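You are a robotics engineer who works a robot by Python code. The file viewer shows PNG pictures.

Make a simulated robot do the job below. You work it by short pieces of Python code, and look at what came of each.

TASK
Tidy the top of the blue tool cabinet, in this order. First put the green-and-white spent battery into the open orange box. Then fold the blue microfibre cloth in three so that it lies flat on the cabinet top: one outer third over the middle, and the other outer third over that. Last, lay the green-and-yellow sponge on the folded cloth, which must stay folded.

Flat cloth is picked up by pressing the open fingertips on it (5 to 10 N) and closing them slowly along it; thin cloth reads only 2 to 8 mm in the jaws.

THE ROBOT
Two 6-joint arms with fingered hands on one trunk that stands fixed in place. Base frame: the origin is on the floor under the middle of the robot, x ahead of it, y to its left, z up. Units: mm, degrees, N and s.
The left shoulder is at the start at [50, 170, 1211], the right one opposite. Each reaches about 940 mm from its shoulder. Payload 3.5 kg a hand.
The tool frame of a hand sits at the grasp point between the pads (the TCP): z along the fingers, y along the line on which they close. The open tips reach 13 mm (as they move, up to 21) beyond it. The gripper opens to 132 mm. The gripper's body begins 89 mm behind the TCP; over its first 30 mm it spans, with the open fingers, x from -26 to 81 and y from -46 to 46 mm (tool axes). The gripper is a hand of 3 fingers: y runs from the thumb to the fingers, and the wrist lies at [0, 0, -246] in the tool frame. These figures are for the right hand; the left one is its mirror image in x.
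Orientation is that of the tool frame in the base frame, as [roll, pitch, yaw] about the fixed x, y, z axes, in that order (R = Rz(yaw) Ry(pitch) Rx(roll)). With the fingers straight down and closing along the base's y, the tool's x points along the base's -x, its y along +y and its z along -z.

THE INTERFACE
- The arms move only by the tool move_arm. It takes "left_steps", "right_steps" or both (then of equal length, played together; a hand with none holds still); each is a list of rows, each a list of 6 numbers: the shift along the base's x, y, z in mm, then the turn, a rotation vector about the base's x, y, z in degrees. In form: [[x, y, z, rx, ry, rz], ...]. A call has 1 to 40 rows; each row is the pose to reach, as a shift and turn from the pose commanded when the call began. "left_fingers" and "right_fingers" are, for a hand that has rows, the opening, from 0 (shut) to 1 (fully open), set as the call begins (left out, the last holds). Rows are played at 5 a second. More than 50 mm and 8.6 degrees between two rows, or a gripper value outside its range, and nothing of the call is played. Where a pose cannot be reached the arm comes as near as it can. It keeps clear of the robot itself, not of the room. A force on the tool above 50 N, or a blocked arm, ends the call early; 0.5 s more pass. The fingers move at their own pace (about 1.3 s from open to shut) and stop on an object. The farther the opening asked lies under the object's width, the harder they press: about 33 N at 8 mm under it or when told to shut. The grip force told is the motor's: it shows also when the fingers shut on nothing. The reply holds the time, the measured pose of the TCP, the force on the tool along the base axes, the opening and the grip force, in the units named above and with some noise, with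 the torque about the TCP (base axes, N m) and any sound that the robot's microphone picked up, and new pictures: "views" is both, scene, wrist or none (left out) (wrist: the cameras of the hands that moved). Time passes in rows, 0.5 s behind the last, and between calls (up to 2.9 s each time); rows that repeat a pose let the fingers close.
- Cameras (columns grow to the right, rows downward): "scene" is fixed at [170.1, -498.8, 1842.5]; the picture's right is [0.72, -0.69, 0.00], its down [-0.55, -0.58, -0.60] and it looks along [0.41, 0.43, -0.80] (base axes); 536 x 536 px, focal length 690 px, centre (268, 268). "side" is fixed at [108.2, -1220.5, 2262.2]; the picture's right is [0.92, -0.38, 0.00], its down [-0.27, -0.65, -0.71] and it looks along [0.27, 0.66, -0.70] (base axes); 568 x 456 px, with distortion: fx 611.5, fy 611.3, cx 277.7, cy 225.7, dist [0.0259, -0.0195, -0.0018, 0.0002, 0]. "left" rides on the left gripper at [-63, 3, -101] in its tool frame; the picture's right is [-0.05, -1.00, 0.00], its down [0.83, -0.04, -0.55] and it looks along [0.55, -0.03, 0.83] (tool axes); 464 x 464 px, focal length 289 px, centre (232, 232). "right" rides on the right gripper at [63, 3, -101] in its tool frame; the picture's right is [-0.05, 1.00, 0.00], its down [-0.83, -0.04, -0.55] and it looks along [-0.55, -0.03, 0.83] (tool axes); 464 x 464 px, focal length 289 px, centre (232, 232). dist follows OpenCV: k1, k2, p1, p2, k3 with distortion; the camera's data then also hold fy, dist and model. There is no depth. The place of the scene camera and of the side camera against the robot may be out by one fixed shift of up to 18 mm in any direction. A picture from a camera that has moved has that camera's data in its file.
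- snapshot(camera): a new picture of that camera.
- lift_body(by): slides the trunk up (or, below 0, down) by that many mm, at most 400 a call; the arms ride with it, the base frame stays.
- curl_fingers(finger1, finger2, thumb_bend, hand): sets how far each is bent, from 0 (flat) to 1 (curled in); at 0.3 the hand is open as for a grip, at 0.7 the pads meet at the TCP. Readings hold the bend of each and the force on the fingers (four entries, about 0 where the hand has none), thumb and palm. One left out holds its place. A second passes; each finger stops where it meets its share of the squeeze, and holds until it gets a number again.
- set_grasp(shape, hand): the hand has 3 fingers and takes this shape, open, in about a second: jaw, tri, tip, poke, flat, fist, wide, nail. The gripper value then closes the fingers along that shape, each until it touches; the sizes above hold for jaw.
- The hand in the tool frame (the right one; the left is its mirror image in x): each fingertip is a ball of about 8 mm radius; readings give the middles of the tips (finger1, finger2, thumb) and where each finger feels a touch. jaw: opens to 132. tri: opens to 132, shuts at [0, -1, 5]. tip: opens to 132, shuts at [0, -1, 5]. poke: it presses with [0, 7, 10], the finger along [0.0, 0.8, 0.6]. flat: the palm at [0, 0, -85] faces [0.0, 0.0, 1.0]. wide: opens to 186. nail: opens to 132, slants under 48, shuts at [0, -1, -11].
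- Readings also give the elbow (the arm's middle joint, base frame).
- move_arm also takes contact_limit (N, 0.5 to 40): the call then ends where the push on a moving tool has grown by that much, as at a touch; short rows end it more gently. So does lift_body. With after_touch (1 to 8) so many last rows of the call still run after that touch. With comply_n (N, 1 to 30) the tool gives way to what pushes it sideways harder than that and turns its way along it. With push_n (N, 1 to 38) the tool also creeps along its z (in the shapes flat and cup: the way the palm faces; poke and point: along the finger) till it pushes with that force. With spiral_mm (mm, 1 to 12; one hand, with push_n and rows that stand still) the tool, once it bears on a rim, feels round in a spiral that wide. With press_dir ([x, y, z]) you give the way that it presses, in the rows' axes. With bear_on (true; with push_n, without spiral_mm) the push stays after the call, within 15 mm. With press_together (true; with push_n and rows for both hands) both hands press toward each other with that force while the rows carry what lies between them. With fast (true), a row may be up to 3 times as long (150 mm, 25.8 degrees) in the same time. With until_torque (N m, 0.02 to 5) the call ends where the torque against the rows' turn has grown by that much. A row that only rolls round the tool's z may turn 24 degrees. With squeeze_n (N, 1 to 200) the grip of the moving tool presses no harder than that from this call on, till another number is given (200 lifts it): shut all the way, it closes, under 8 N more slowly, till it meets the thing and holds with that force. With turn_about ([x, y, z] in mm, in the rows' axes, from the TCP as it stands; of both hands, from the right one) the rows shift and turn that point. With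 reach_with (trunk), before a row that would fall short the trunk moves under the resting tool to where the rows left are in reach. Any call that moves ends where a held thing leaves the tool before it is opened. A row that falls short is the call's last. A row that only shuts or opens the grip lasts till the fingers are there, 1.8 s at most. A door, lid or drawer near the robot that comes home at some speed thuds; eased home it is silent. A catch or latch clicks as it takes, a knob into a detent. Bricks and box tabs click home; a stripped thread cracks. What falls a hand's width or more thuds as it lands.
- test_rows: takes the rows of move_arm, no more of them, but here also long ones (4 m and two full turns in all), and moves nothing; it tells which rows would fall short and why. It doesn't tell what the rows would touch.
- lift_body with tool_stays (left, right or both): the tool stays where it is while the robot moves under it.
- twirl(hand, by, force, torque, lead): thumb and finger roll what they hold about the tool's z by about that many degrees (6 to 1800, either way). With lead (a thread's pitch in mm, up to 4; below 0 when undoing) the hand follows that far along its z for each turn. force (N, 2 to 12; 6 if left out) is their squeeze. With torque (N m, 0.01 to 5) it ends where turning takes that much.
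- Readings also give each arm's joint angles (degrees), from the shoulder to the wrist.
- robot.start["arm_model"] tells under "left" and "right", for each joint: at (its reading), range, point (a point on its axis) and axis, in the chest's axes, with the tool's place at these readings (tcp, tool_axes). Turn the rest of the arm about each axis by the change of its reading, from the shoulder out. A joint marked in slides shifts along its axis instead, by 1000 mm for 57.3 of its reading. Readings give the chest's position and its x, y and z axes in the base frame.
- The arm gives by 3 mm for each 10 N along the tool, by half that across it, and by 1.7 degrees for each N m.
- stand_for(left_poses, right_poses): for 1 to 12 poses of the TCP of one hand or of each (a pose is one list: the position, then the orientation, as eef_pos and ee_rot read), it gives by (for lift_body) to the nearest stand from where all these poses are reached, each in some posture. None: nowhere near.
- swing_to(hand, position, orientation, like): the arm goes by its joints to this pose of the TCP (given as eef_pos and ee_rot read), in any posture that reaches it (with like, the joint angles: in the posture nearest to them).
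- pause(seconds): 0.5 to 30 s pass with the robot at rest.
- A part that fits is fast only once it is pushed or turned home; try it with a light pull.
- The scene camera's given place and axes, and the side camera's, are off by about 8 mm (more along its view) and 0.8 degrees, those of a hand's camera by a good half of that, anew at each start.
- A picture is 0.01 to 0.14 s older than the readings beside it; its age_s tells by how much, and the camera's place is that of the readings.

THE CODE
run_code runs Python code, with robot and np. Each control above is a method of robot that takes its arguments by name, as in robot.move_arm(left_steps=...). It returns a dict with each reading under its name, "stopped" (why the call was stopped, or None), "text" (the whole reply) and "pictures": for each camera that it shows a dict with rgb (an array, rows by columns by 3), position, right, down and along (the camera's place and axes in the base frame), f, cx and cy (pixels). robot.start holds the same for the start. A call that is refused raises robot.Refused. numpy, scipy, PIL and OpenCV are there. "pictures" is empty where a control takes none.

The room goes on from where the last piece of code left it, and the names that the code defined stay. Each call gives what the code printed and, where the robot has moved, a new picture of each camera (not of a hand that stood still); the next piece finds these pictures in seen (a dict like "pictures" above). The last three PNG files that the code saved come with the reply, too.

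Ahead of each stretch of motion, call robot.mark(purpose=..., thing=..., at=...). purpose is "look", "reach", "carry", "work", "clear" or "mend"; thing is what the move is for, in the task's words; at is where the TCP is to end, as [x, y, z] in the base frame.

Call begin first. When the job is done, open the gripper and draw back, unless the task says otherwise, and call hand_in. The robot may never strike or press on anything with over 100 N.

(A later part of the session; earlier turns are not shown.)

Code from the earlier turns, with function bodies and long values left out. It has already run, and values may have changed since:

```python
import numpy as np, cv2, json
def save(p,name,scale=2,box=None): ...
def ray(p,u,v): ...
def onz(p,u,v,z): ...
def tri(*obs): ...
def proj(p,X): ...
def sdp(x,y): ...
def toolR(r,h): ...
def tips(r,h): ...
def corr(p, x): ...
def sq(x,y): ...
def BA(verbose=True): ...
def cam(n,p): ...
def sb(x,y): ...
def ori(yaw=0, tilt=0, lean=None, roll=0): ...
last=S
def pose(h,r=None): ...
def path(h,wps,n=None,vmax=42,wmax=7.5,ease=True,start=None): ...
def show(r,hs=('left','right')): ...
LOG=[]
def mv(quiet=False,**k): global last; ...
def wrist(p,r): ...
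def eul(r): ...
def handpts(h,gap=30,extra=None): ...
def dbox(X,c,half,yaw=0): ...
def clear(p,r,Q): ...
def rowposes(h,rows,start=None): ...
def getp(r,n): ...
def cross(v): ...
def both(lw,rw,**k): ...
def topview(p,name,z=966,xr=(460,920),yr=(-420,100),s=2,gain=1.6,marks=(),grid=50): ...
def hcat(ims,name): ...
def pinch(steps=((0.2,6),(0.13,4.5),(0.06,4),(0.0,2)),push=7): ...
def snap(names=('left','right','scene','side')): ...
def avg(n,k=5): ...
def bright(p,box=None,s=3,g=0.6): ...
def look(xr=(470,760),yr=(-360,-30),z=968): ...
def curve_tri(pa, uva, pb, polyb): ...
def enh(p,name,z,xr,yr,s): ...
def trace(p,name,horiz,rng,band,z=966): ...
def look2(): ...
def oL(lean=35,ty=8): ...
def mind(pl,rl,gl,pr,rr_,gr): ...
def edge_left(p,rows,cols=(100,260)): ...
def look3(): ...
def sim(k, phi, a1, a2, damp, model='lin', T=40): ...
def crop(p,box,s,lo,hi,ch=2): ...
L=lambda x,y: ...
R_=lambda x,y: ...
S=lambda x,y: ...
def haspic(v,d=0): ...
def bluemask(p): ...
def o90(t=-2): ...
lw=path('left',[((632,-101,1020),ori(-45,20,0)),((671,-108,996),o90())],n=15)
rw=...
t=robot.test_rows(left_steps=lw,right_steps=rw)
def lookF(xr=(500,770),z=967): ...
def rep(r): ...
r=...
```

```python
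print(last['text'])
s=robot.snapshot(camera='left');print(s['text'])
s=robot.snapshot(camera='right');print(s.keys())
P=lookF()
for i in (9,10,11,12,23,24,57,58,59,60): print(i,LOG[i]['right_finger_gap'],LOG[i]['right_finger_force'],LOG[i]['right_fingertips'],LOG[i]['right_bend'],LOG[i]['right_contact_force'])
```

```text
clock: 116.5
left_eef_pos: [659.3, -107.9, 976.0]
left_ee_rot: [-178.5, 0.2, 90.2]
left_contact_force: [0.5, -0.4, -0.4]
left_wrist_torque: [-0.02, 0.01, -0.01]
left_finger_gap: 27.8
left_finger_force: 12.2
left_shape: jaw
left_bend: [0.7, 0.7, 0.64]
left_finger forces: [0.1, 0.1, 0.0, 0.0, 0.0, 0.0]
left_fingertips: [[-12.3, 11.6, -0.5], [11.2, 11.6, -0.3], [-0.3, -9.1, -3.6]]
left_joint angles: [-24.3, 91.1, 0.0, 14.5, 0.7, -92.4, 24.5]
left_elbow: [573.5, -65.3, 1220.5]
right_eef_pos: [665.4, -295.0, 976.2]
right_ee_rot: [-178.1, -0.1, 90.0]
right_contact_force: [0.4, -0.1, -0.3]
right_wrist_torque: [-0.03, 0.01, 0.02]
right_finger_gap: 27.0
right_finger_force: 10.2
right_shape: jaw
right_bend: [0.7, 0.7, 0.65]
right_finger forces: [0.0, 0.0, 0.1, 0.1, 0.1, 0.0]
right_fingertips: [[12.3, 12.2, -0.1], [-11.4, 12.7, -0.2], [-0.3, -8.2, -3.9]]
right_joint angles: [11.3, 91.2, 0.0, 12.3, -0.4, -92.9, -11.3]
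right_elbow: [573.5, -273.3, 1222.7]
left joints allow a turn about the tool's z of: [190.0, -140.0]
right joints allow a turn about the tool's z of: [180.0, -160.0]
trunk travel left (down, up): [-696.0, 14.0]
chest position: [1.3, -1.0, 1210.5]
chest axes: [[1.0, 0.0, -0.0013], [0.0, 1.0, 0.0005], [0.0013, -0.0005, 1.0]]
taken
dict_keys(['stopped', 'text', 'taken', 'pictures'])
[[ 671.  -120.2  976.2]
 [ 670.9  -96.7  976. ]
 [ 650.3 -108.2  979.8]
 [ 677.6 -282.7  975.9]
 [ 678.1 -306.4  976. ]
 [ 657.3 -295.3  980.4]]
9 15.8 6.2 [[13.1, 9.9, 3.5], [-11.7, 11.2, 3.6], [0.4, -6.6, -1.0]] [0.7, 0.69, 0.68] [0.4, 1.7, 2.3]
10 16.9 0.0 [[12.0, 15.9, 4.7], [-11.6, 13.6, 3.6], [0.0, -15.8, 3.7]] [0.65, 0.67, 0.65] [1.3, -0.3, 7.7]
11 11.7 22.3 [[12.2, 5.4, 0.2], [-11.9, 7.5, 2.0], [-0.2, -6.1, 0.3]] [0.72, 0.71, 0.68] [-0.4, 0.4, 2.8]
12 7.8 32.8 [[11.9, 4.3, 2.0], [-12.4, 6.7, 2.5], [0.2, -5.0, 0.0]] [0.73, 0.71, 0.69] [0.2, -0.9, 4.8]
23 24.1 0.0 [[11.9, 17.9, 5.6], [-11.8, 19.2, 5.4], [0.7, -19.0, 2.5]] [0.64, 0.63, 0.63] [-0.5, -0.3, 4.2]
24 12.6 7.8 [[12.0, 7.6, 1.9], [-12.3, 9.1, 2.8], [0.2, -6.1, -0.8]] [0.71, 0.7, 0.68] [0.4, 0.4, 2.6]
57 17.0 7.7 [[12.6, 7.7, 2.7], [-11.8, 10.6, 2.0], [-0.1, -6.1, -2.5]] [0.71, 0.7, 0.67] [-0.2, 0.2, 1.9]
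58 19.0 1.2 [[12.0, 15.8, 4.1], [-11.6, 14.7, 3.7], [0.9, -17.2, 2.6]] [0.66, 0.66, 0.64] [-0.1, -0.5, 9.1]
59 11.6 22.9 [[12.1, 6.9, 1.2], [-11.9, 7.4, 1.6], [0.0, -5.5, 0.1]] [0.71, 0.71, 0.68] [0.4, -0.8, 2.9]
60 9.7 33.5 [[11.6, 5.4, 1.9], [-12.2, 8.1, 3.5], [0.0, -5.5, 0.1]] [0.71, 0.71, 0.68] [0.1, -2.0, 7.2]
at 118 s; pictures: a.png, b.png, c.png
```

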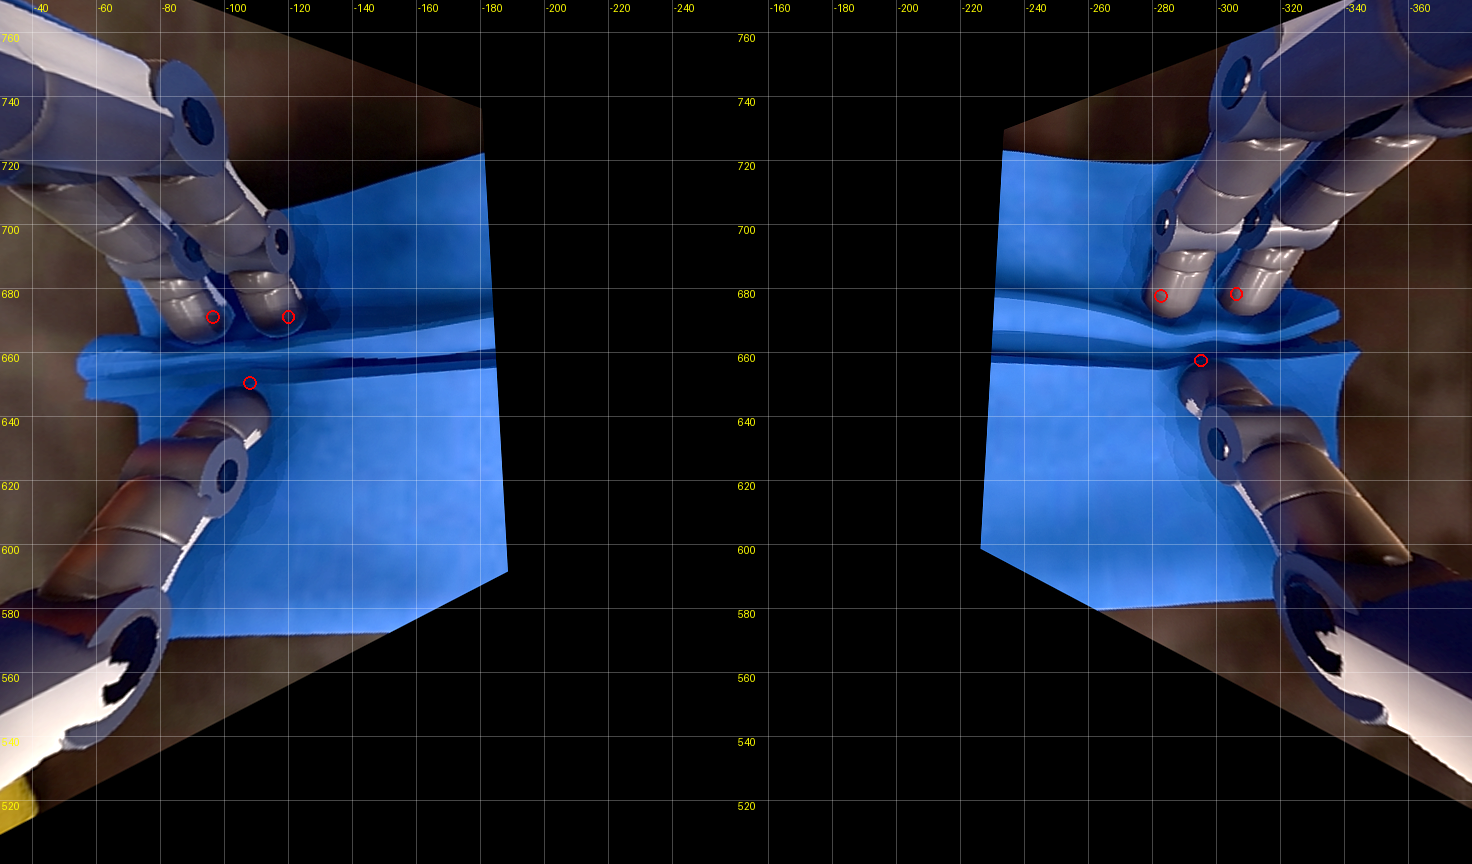

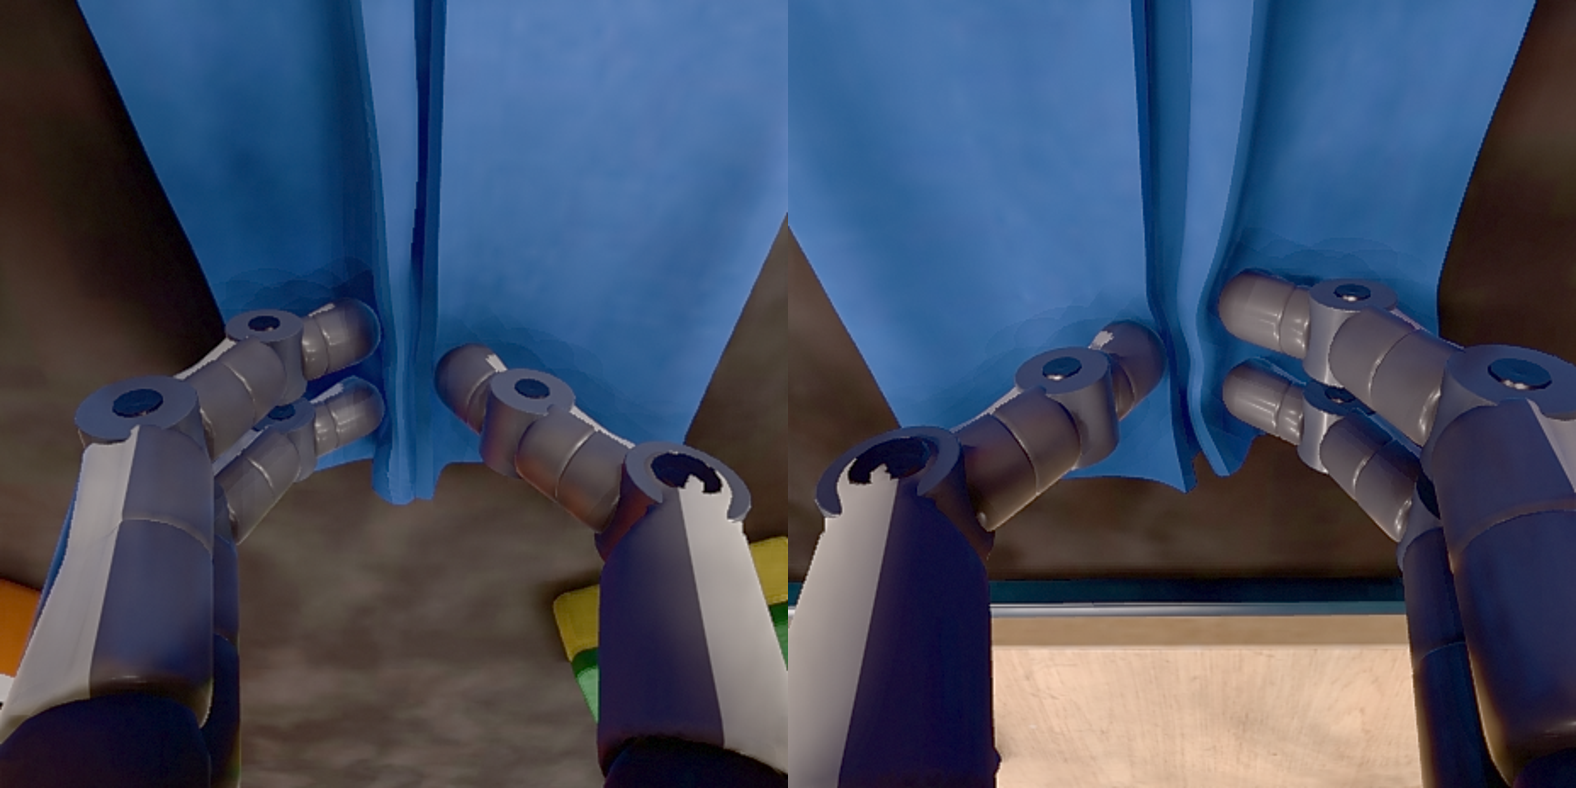

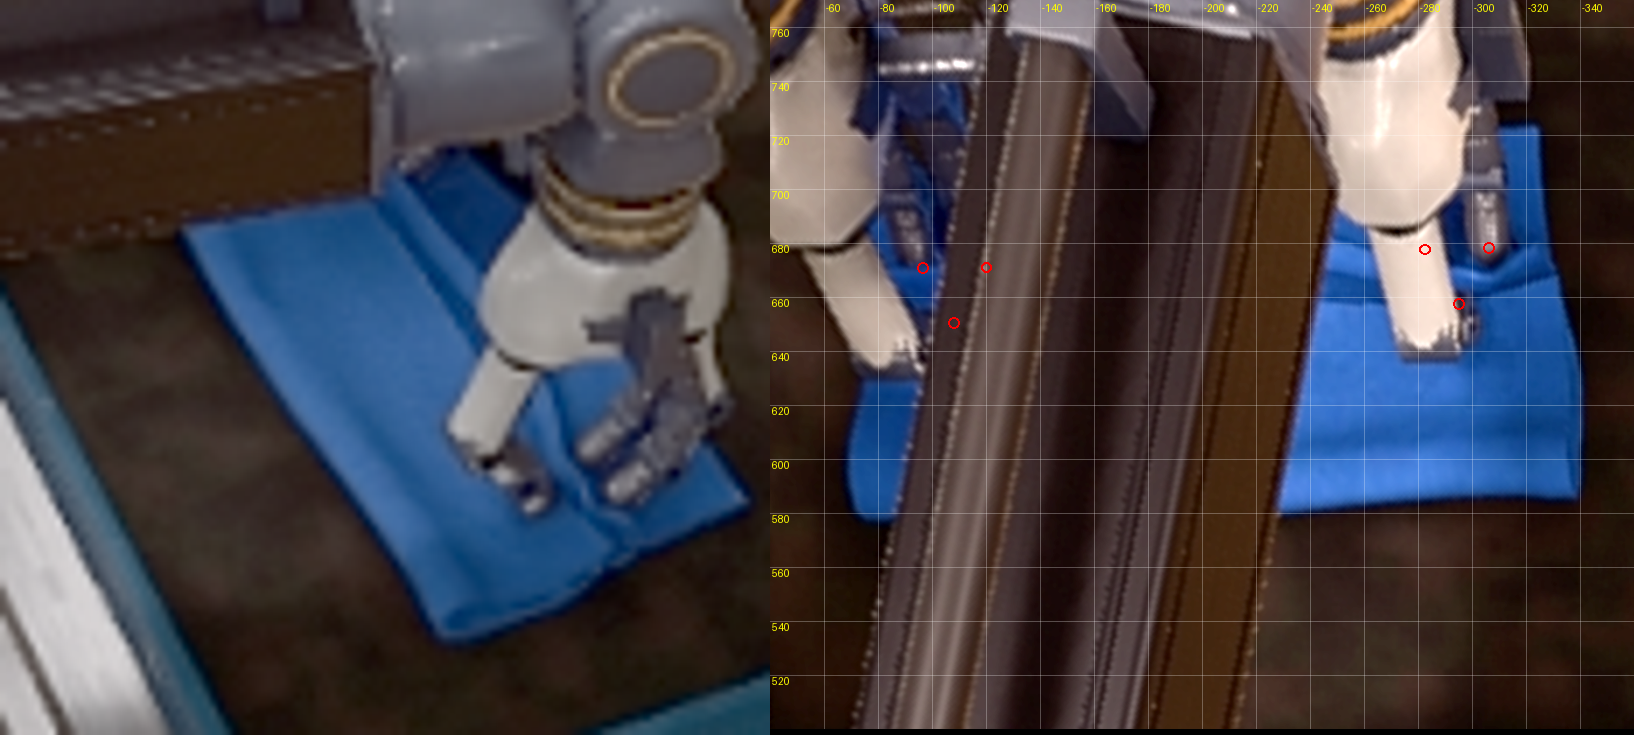

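```python
def cf(h,f,t):
    global last
    k=dict(hand=h,thumb_bend=t)
    if f is not None: k.update(finger1=f,finger2=f)
    r=robot.curl_fingers(**k);last=r;LOG.append(r);rep(r);print('  bend',r[h+'_bend'],r[h+'_fingertips']);return r
robot.mark(purpose="mend",thing="blue microfibre cloth",at=[659,-108,976])
r=cf('left',0.67,0.53)
P=lookF()
```

```text
118.4 None
  left [660.2, -107.7, 978.2] [-178.7, 0.3, 90.2] F [0.4, 0.0, 3.4] T [-0.03, 0.09, -0.03] gap 35.4 ff 0.2 [[673.5, -119.9, 972.7], [673.1, -95.7, 973.5], [625.0, -108.2, 974.6]]
  right [664.0, -294.7, 977.7] [-178.1, 0.0, 90.0] F [0.9, -0.4, 3.0] T [-0.03, 0.01, 0.0] gap 15.3 ff 0.7 [[677.9, -282.8, 972.9], [678.8, -306.1, 972.3], [648.6, -294.5, 975.5]]
  bend [0.67, 0.67, 0.54] [[-12.2, 13.4, 5.3], [12.0, 13.0, 4.3], [-0.4, -35.1, 4.4]]
[[ 673.5 -119.9  972.7]
 [ 673.1  -95.7  973.5]
 [ 625.  -108.2  974.6]
 [ 677.9 -282.8  972.9]
 [ 678.8 -306.1  972.3]
 [ 648.6 -294.5  975.5]]
at 118 s; pictures: scene, left, side, a.png, b.png, c.png
```

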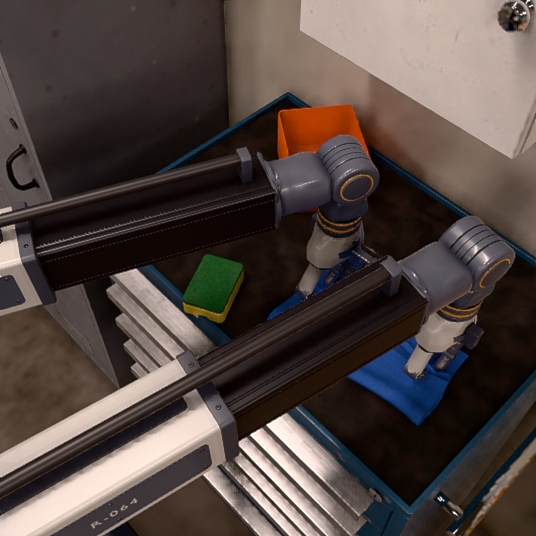

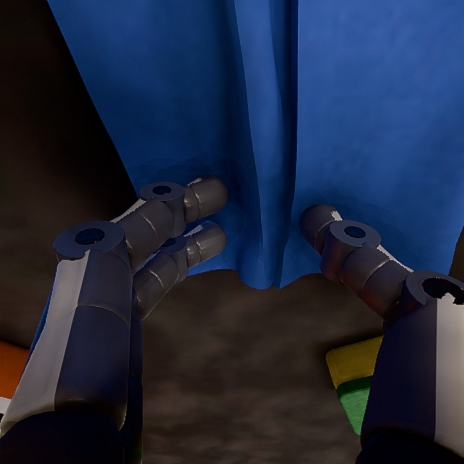

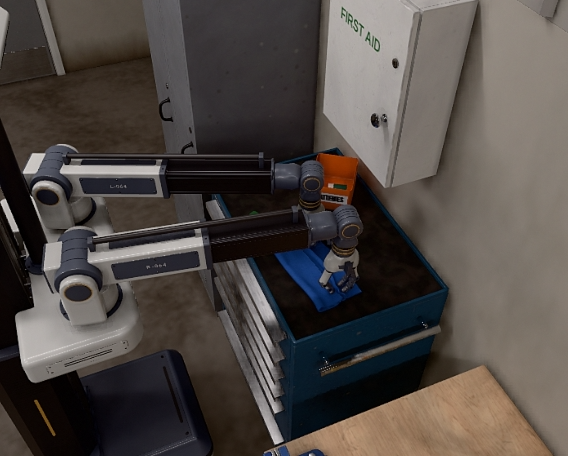

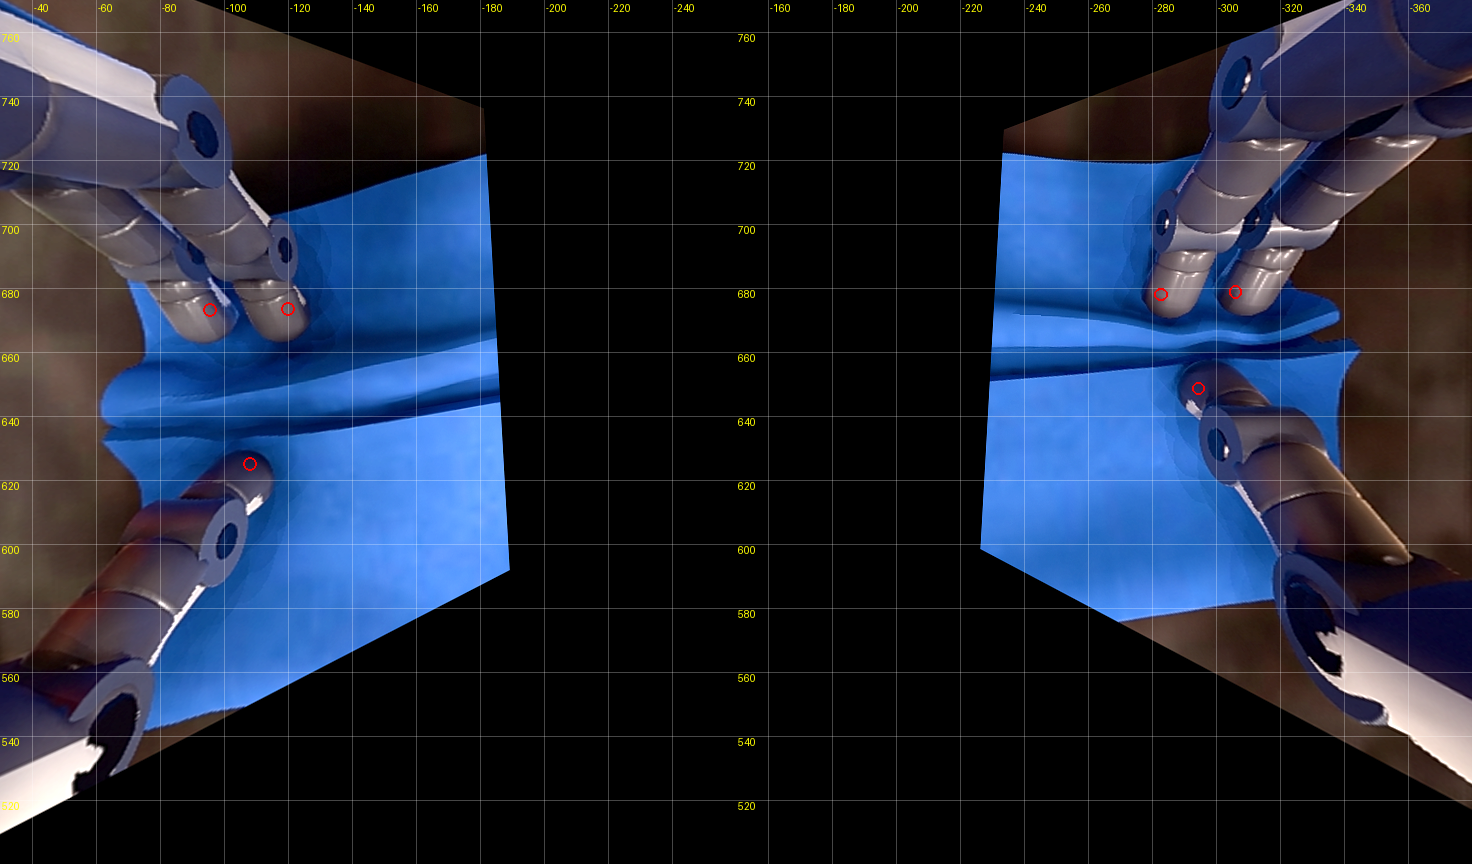

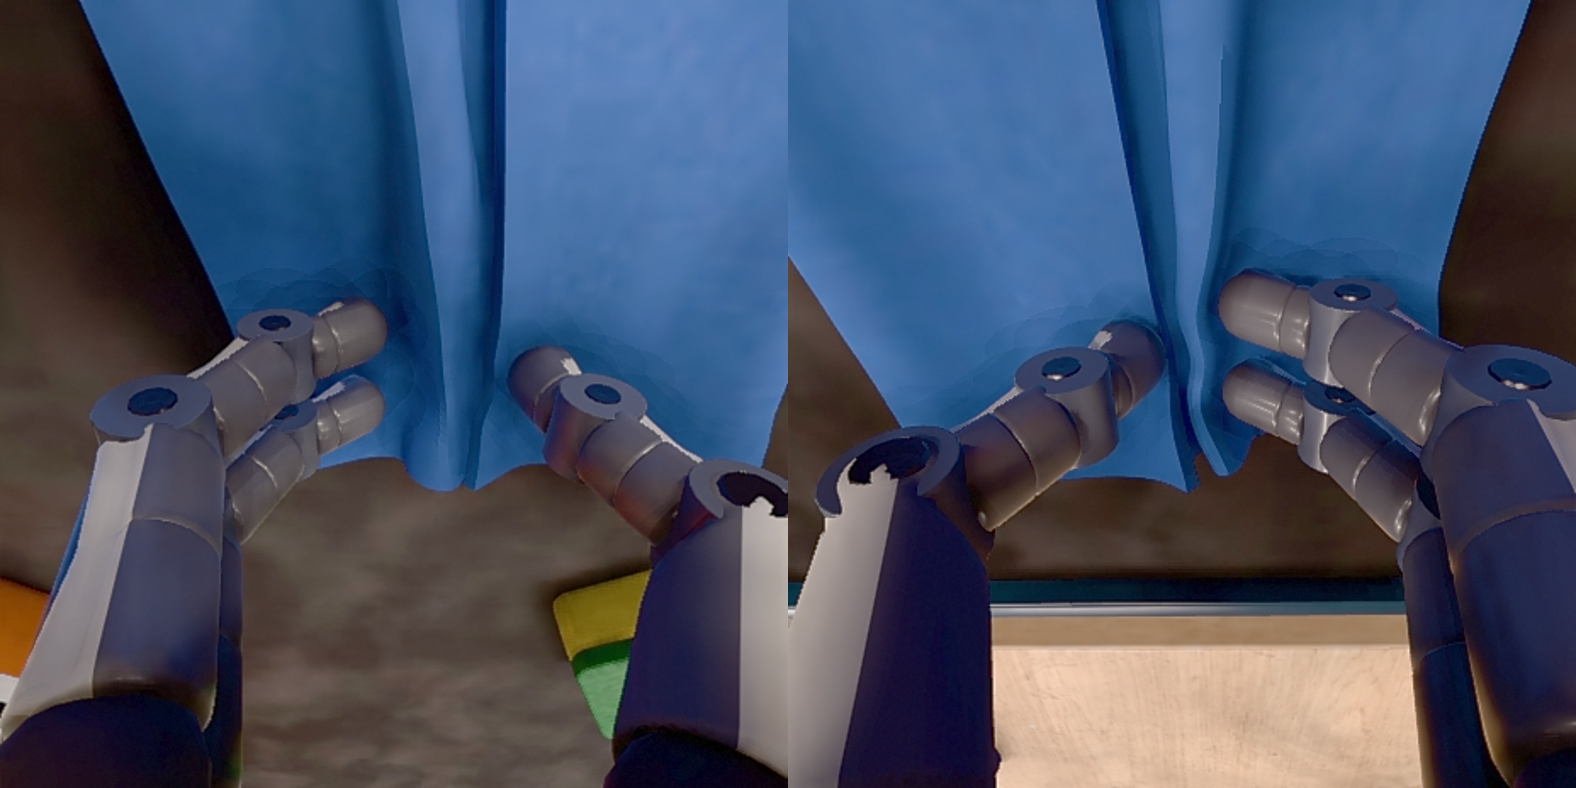

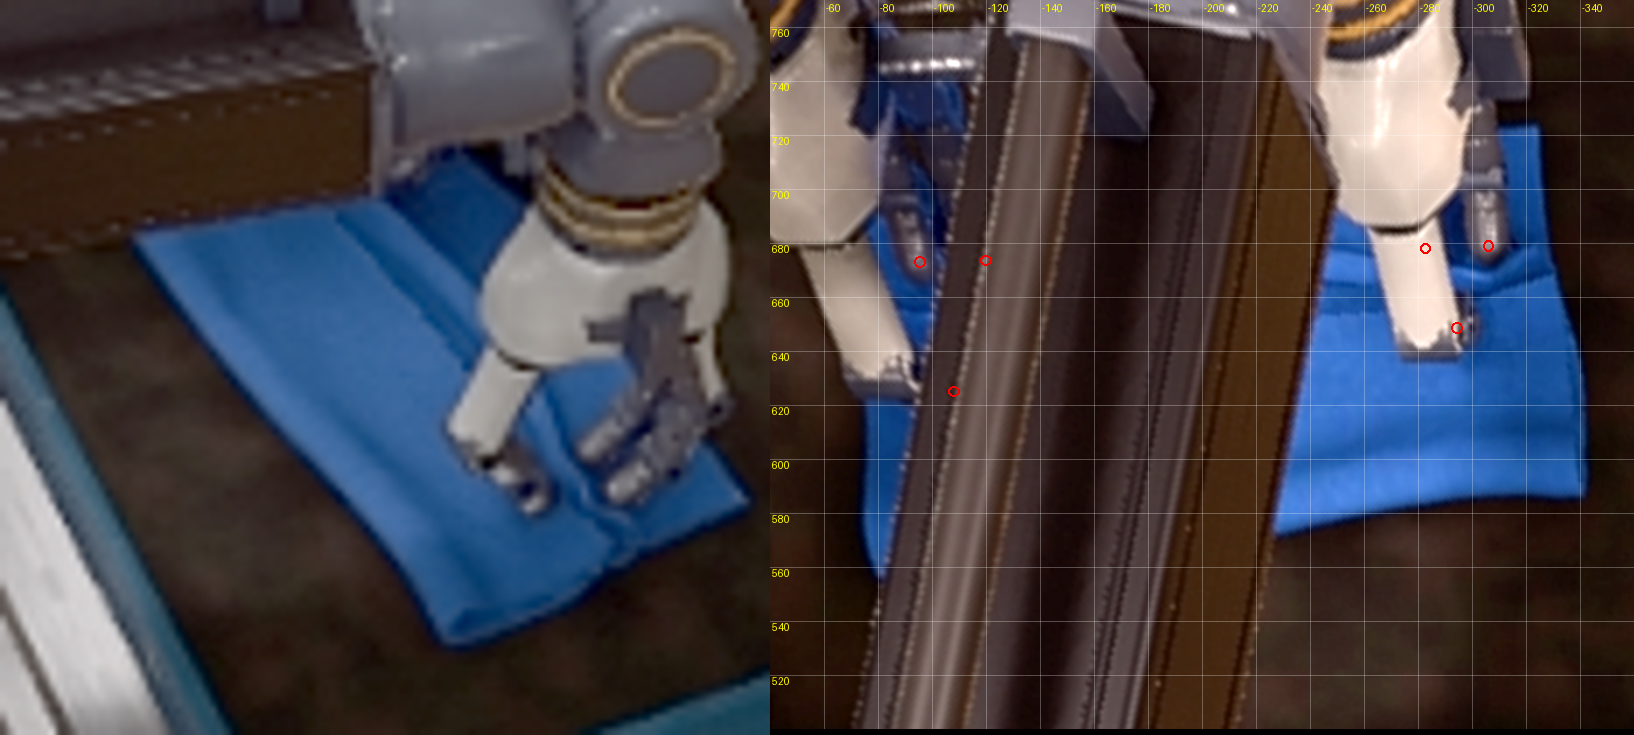

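```python
r=mv(True,left_steps=[[0,0,-2,0,0.5,0]]*2,right_steps=[[0,0,-1.5,0,0,0]]*2);rep(r)
r=cf('right',0.67,0.43)
P=lookF()
```

```text
118.9 None
  left [659.6, -107.8, 977.0] [-177.8, 0.3, 90.2] F [0.9, 0.7, 6.4] T [0.01, 0.08, -0.01] gap 35.5 ff 0.0 [[672.8, -120.0, 971.3], [672.4, -95.8, 972.1], [624.4, -108.3, 974.0]]
  right [663.7, -294.7, 977.3] [-178.2, 0.0, 90.0] F [0.6, 0.3, 5.1] T [0.0, 0.04, -0.01] gap 15.3 ff 0.8 [[677.7, -282.8, 972.6], [678.5, -306.1, 971.9], [648.3, -294.5, 975.1]]
119.8 None
  left [659.5, -107.8, 977.0] [-177.8, 0.3, 90.2] F [0.3, 0.2, 5.8] T [0.01, 0.04, -0.02] gap 35.4 ff 0.0 [[672.7, -120.0, 971.3], [672.3, -95.8, 972.1], [624.3, -108.3, 974.0]]
  right [664.0, -294.9, 977.4] [-178.1, 0.0, 90.0] F [1.5, -0.2, 4.4] T [-0.02, 0.0, 0.0] gap 50.3 ff 0.0 [[676.9, -283.5, 971.4], [676.4, -306.8, 972.1], [611.9, -295.1, 973.5]]
  bend [0.67, 0.67, 0.46] [[11.4, 13.1, 5.6], [-11.9, 12.6, 4.9], [-0.2, -51.9, 5.6]]
[[ 672.7 -120.   971.3]
 [ 672.3  -95.8  972.1]
 [ 624.3 -108.3  974. ]
 [ 676.9 -283.5  971.4]
 [ 676.4 -306.8  972.1]
 [ 611.9 -295.1  973.5]]
at 120 s; pictures: scene, right, side, a.png, b.png, c.png
```

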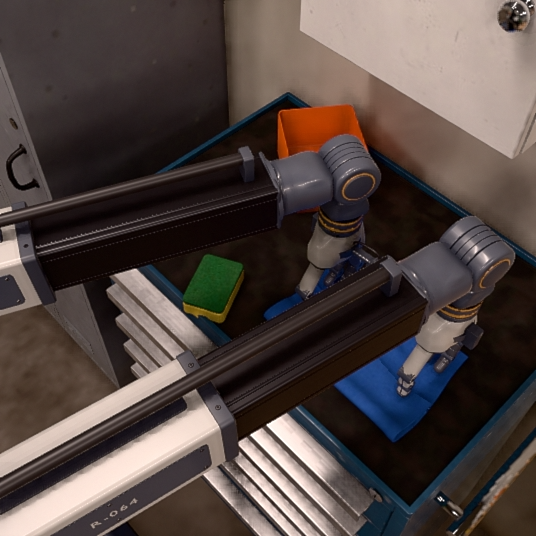

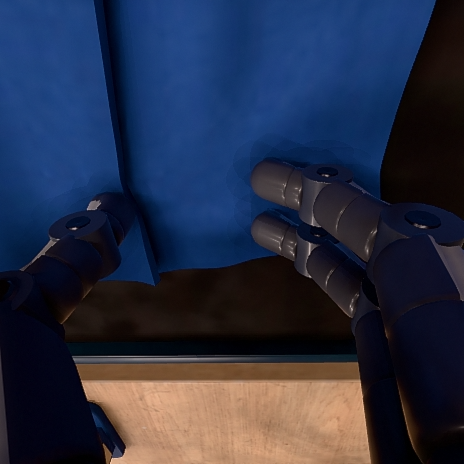

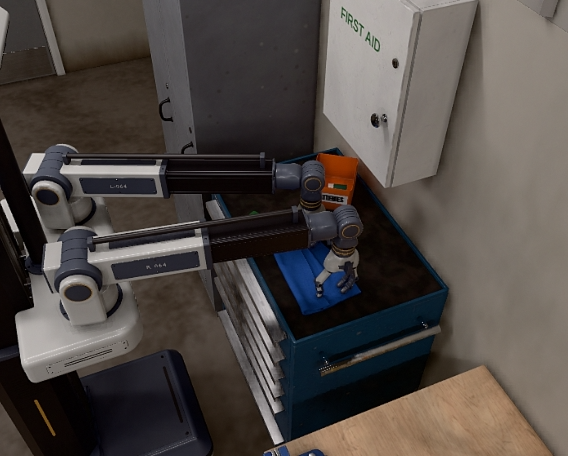

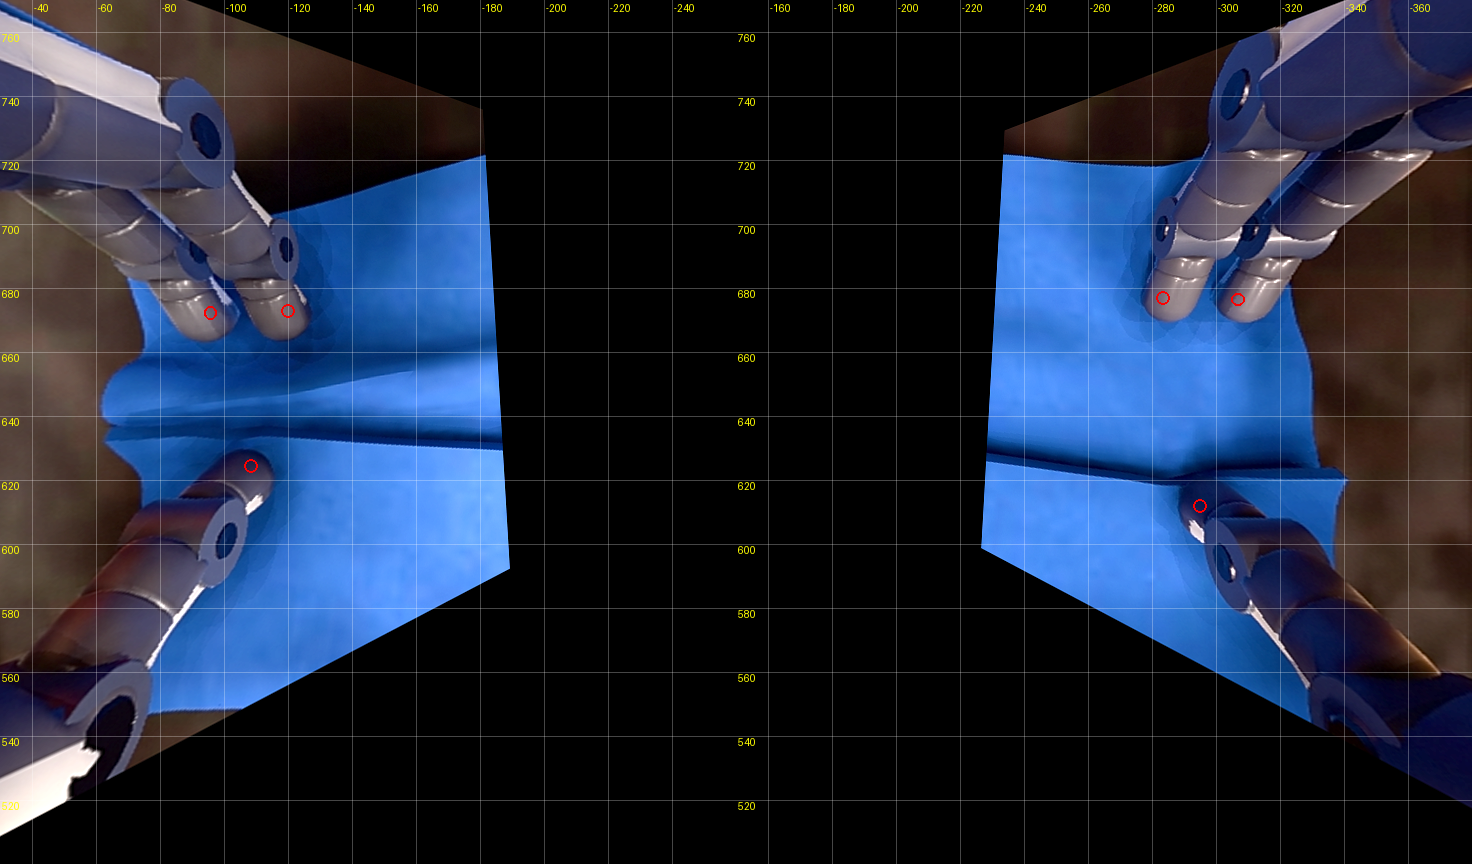

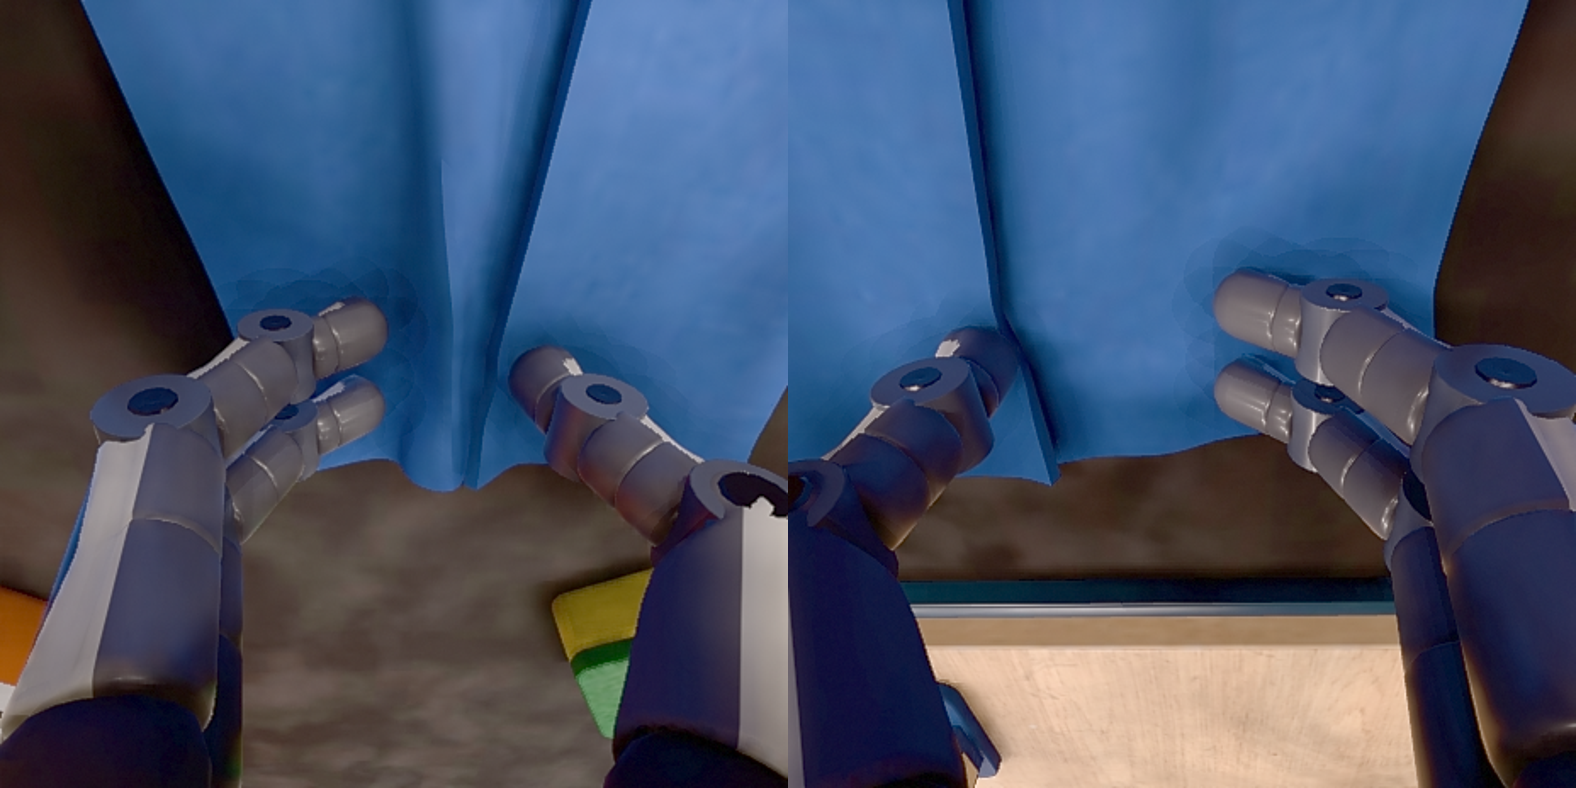

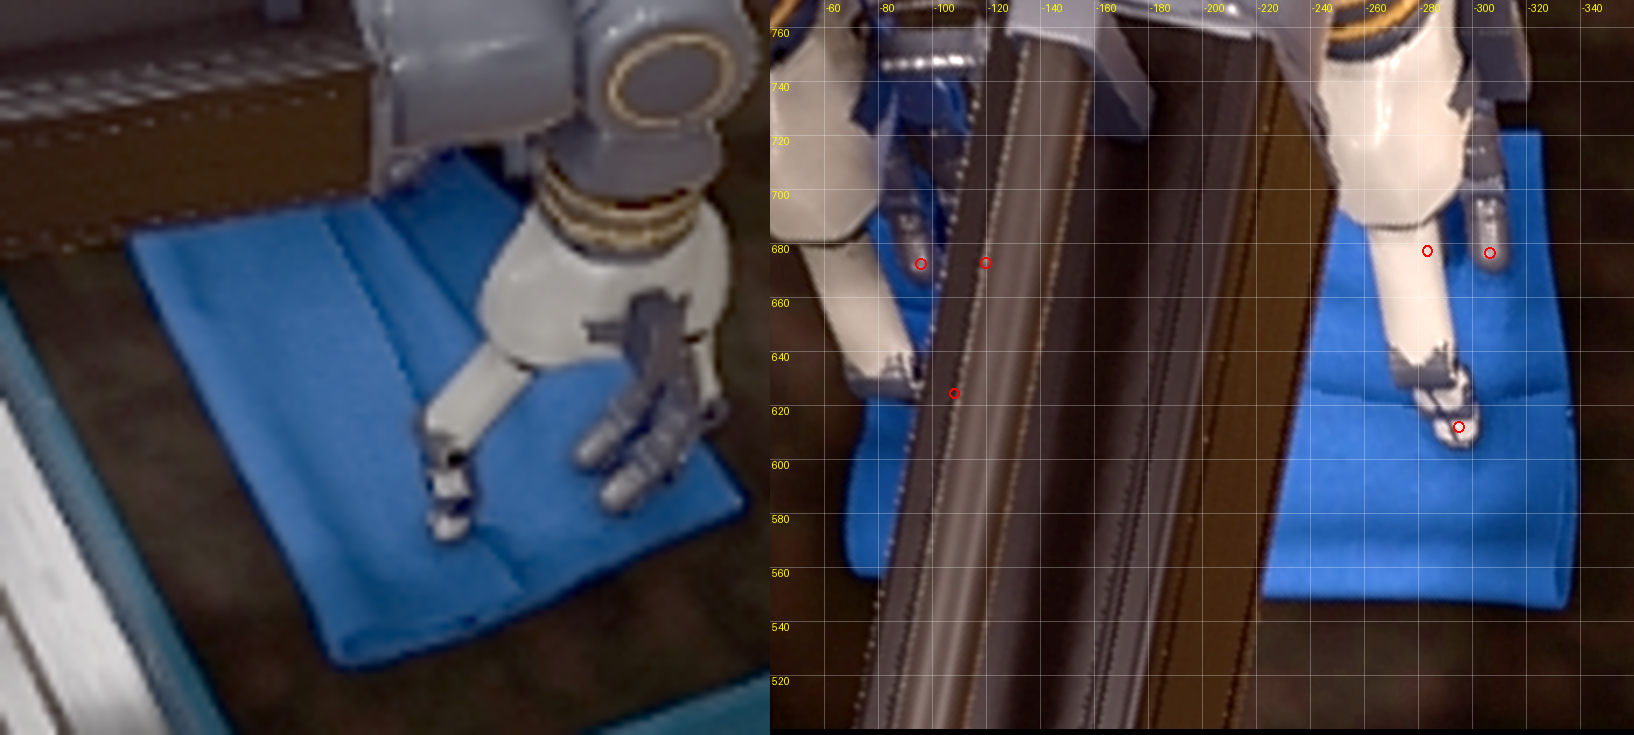

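```python
r=cf('left',None,0.35)
P=lookF()
```

```text
121.0 None
  left [659.6, -107.9, 976.7] [-177.8, 0.3, 90.2] F [1.4, -0.2, 5.6] T [0.02, 0.04, 0.0] gap 65.7 ff 0.0 [[671.8, -120.2, 971.5], [671.4, -95.3, 971.4], [592.7, -108.1, 975.2]]
  right [663.9, -295.0, 977.4] [-178.2, 0.0, 90.0] F [1.5, 0.9, 4.3] T [0.0, 0.04, -0.01] gap 50.8 ff 0.0 [[675.7, -283.4, 972.6], [675.6, -306.8, 972.3], [611.8, -295.2, 973.4]]
  bend [0.67, 0.68, 0.38] [[-12.3, 12.4, 4.8], [12.6, 12.0, 4.8], [0.0, -66.8, 4.1]]
[[ 671.8 -120.2  971.5]
 [ 671.4  -95.3  971.4]
 [ 592.7 -108.1  975.2]
 [ 675.7 -283.4  972.6]
 [ 675.6 -306.8  972.3]
 [ 611.8 -295.2  973.4]]
at 121 s; pictures: scene, left, side, a.png, b.png, c.png
```

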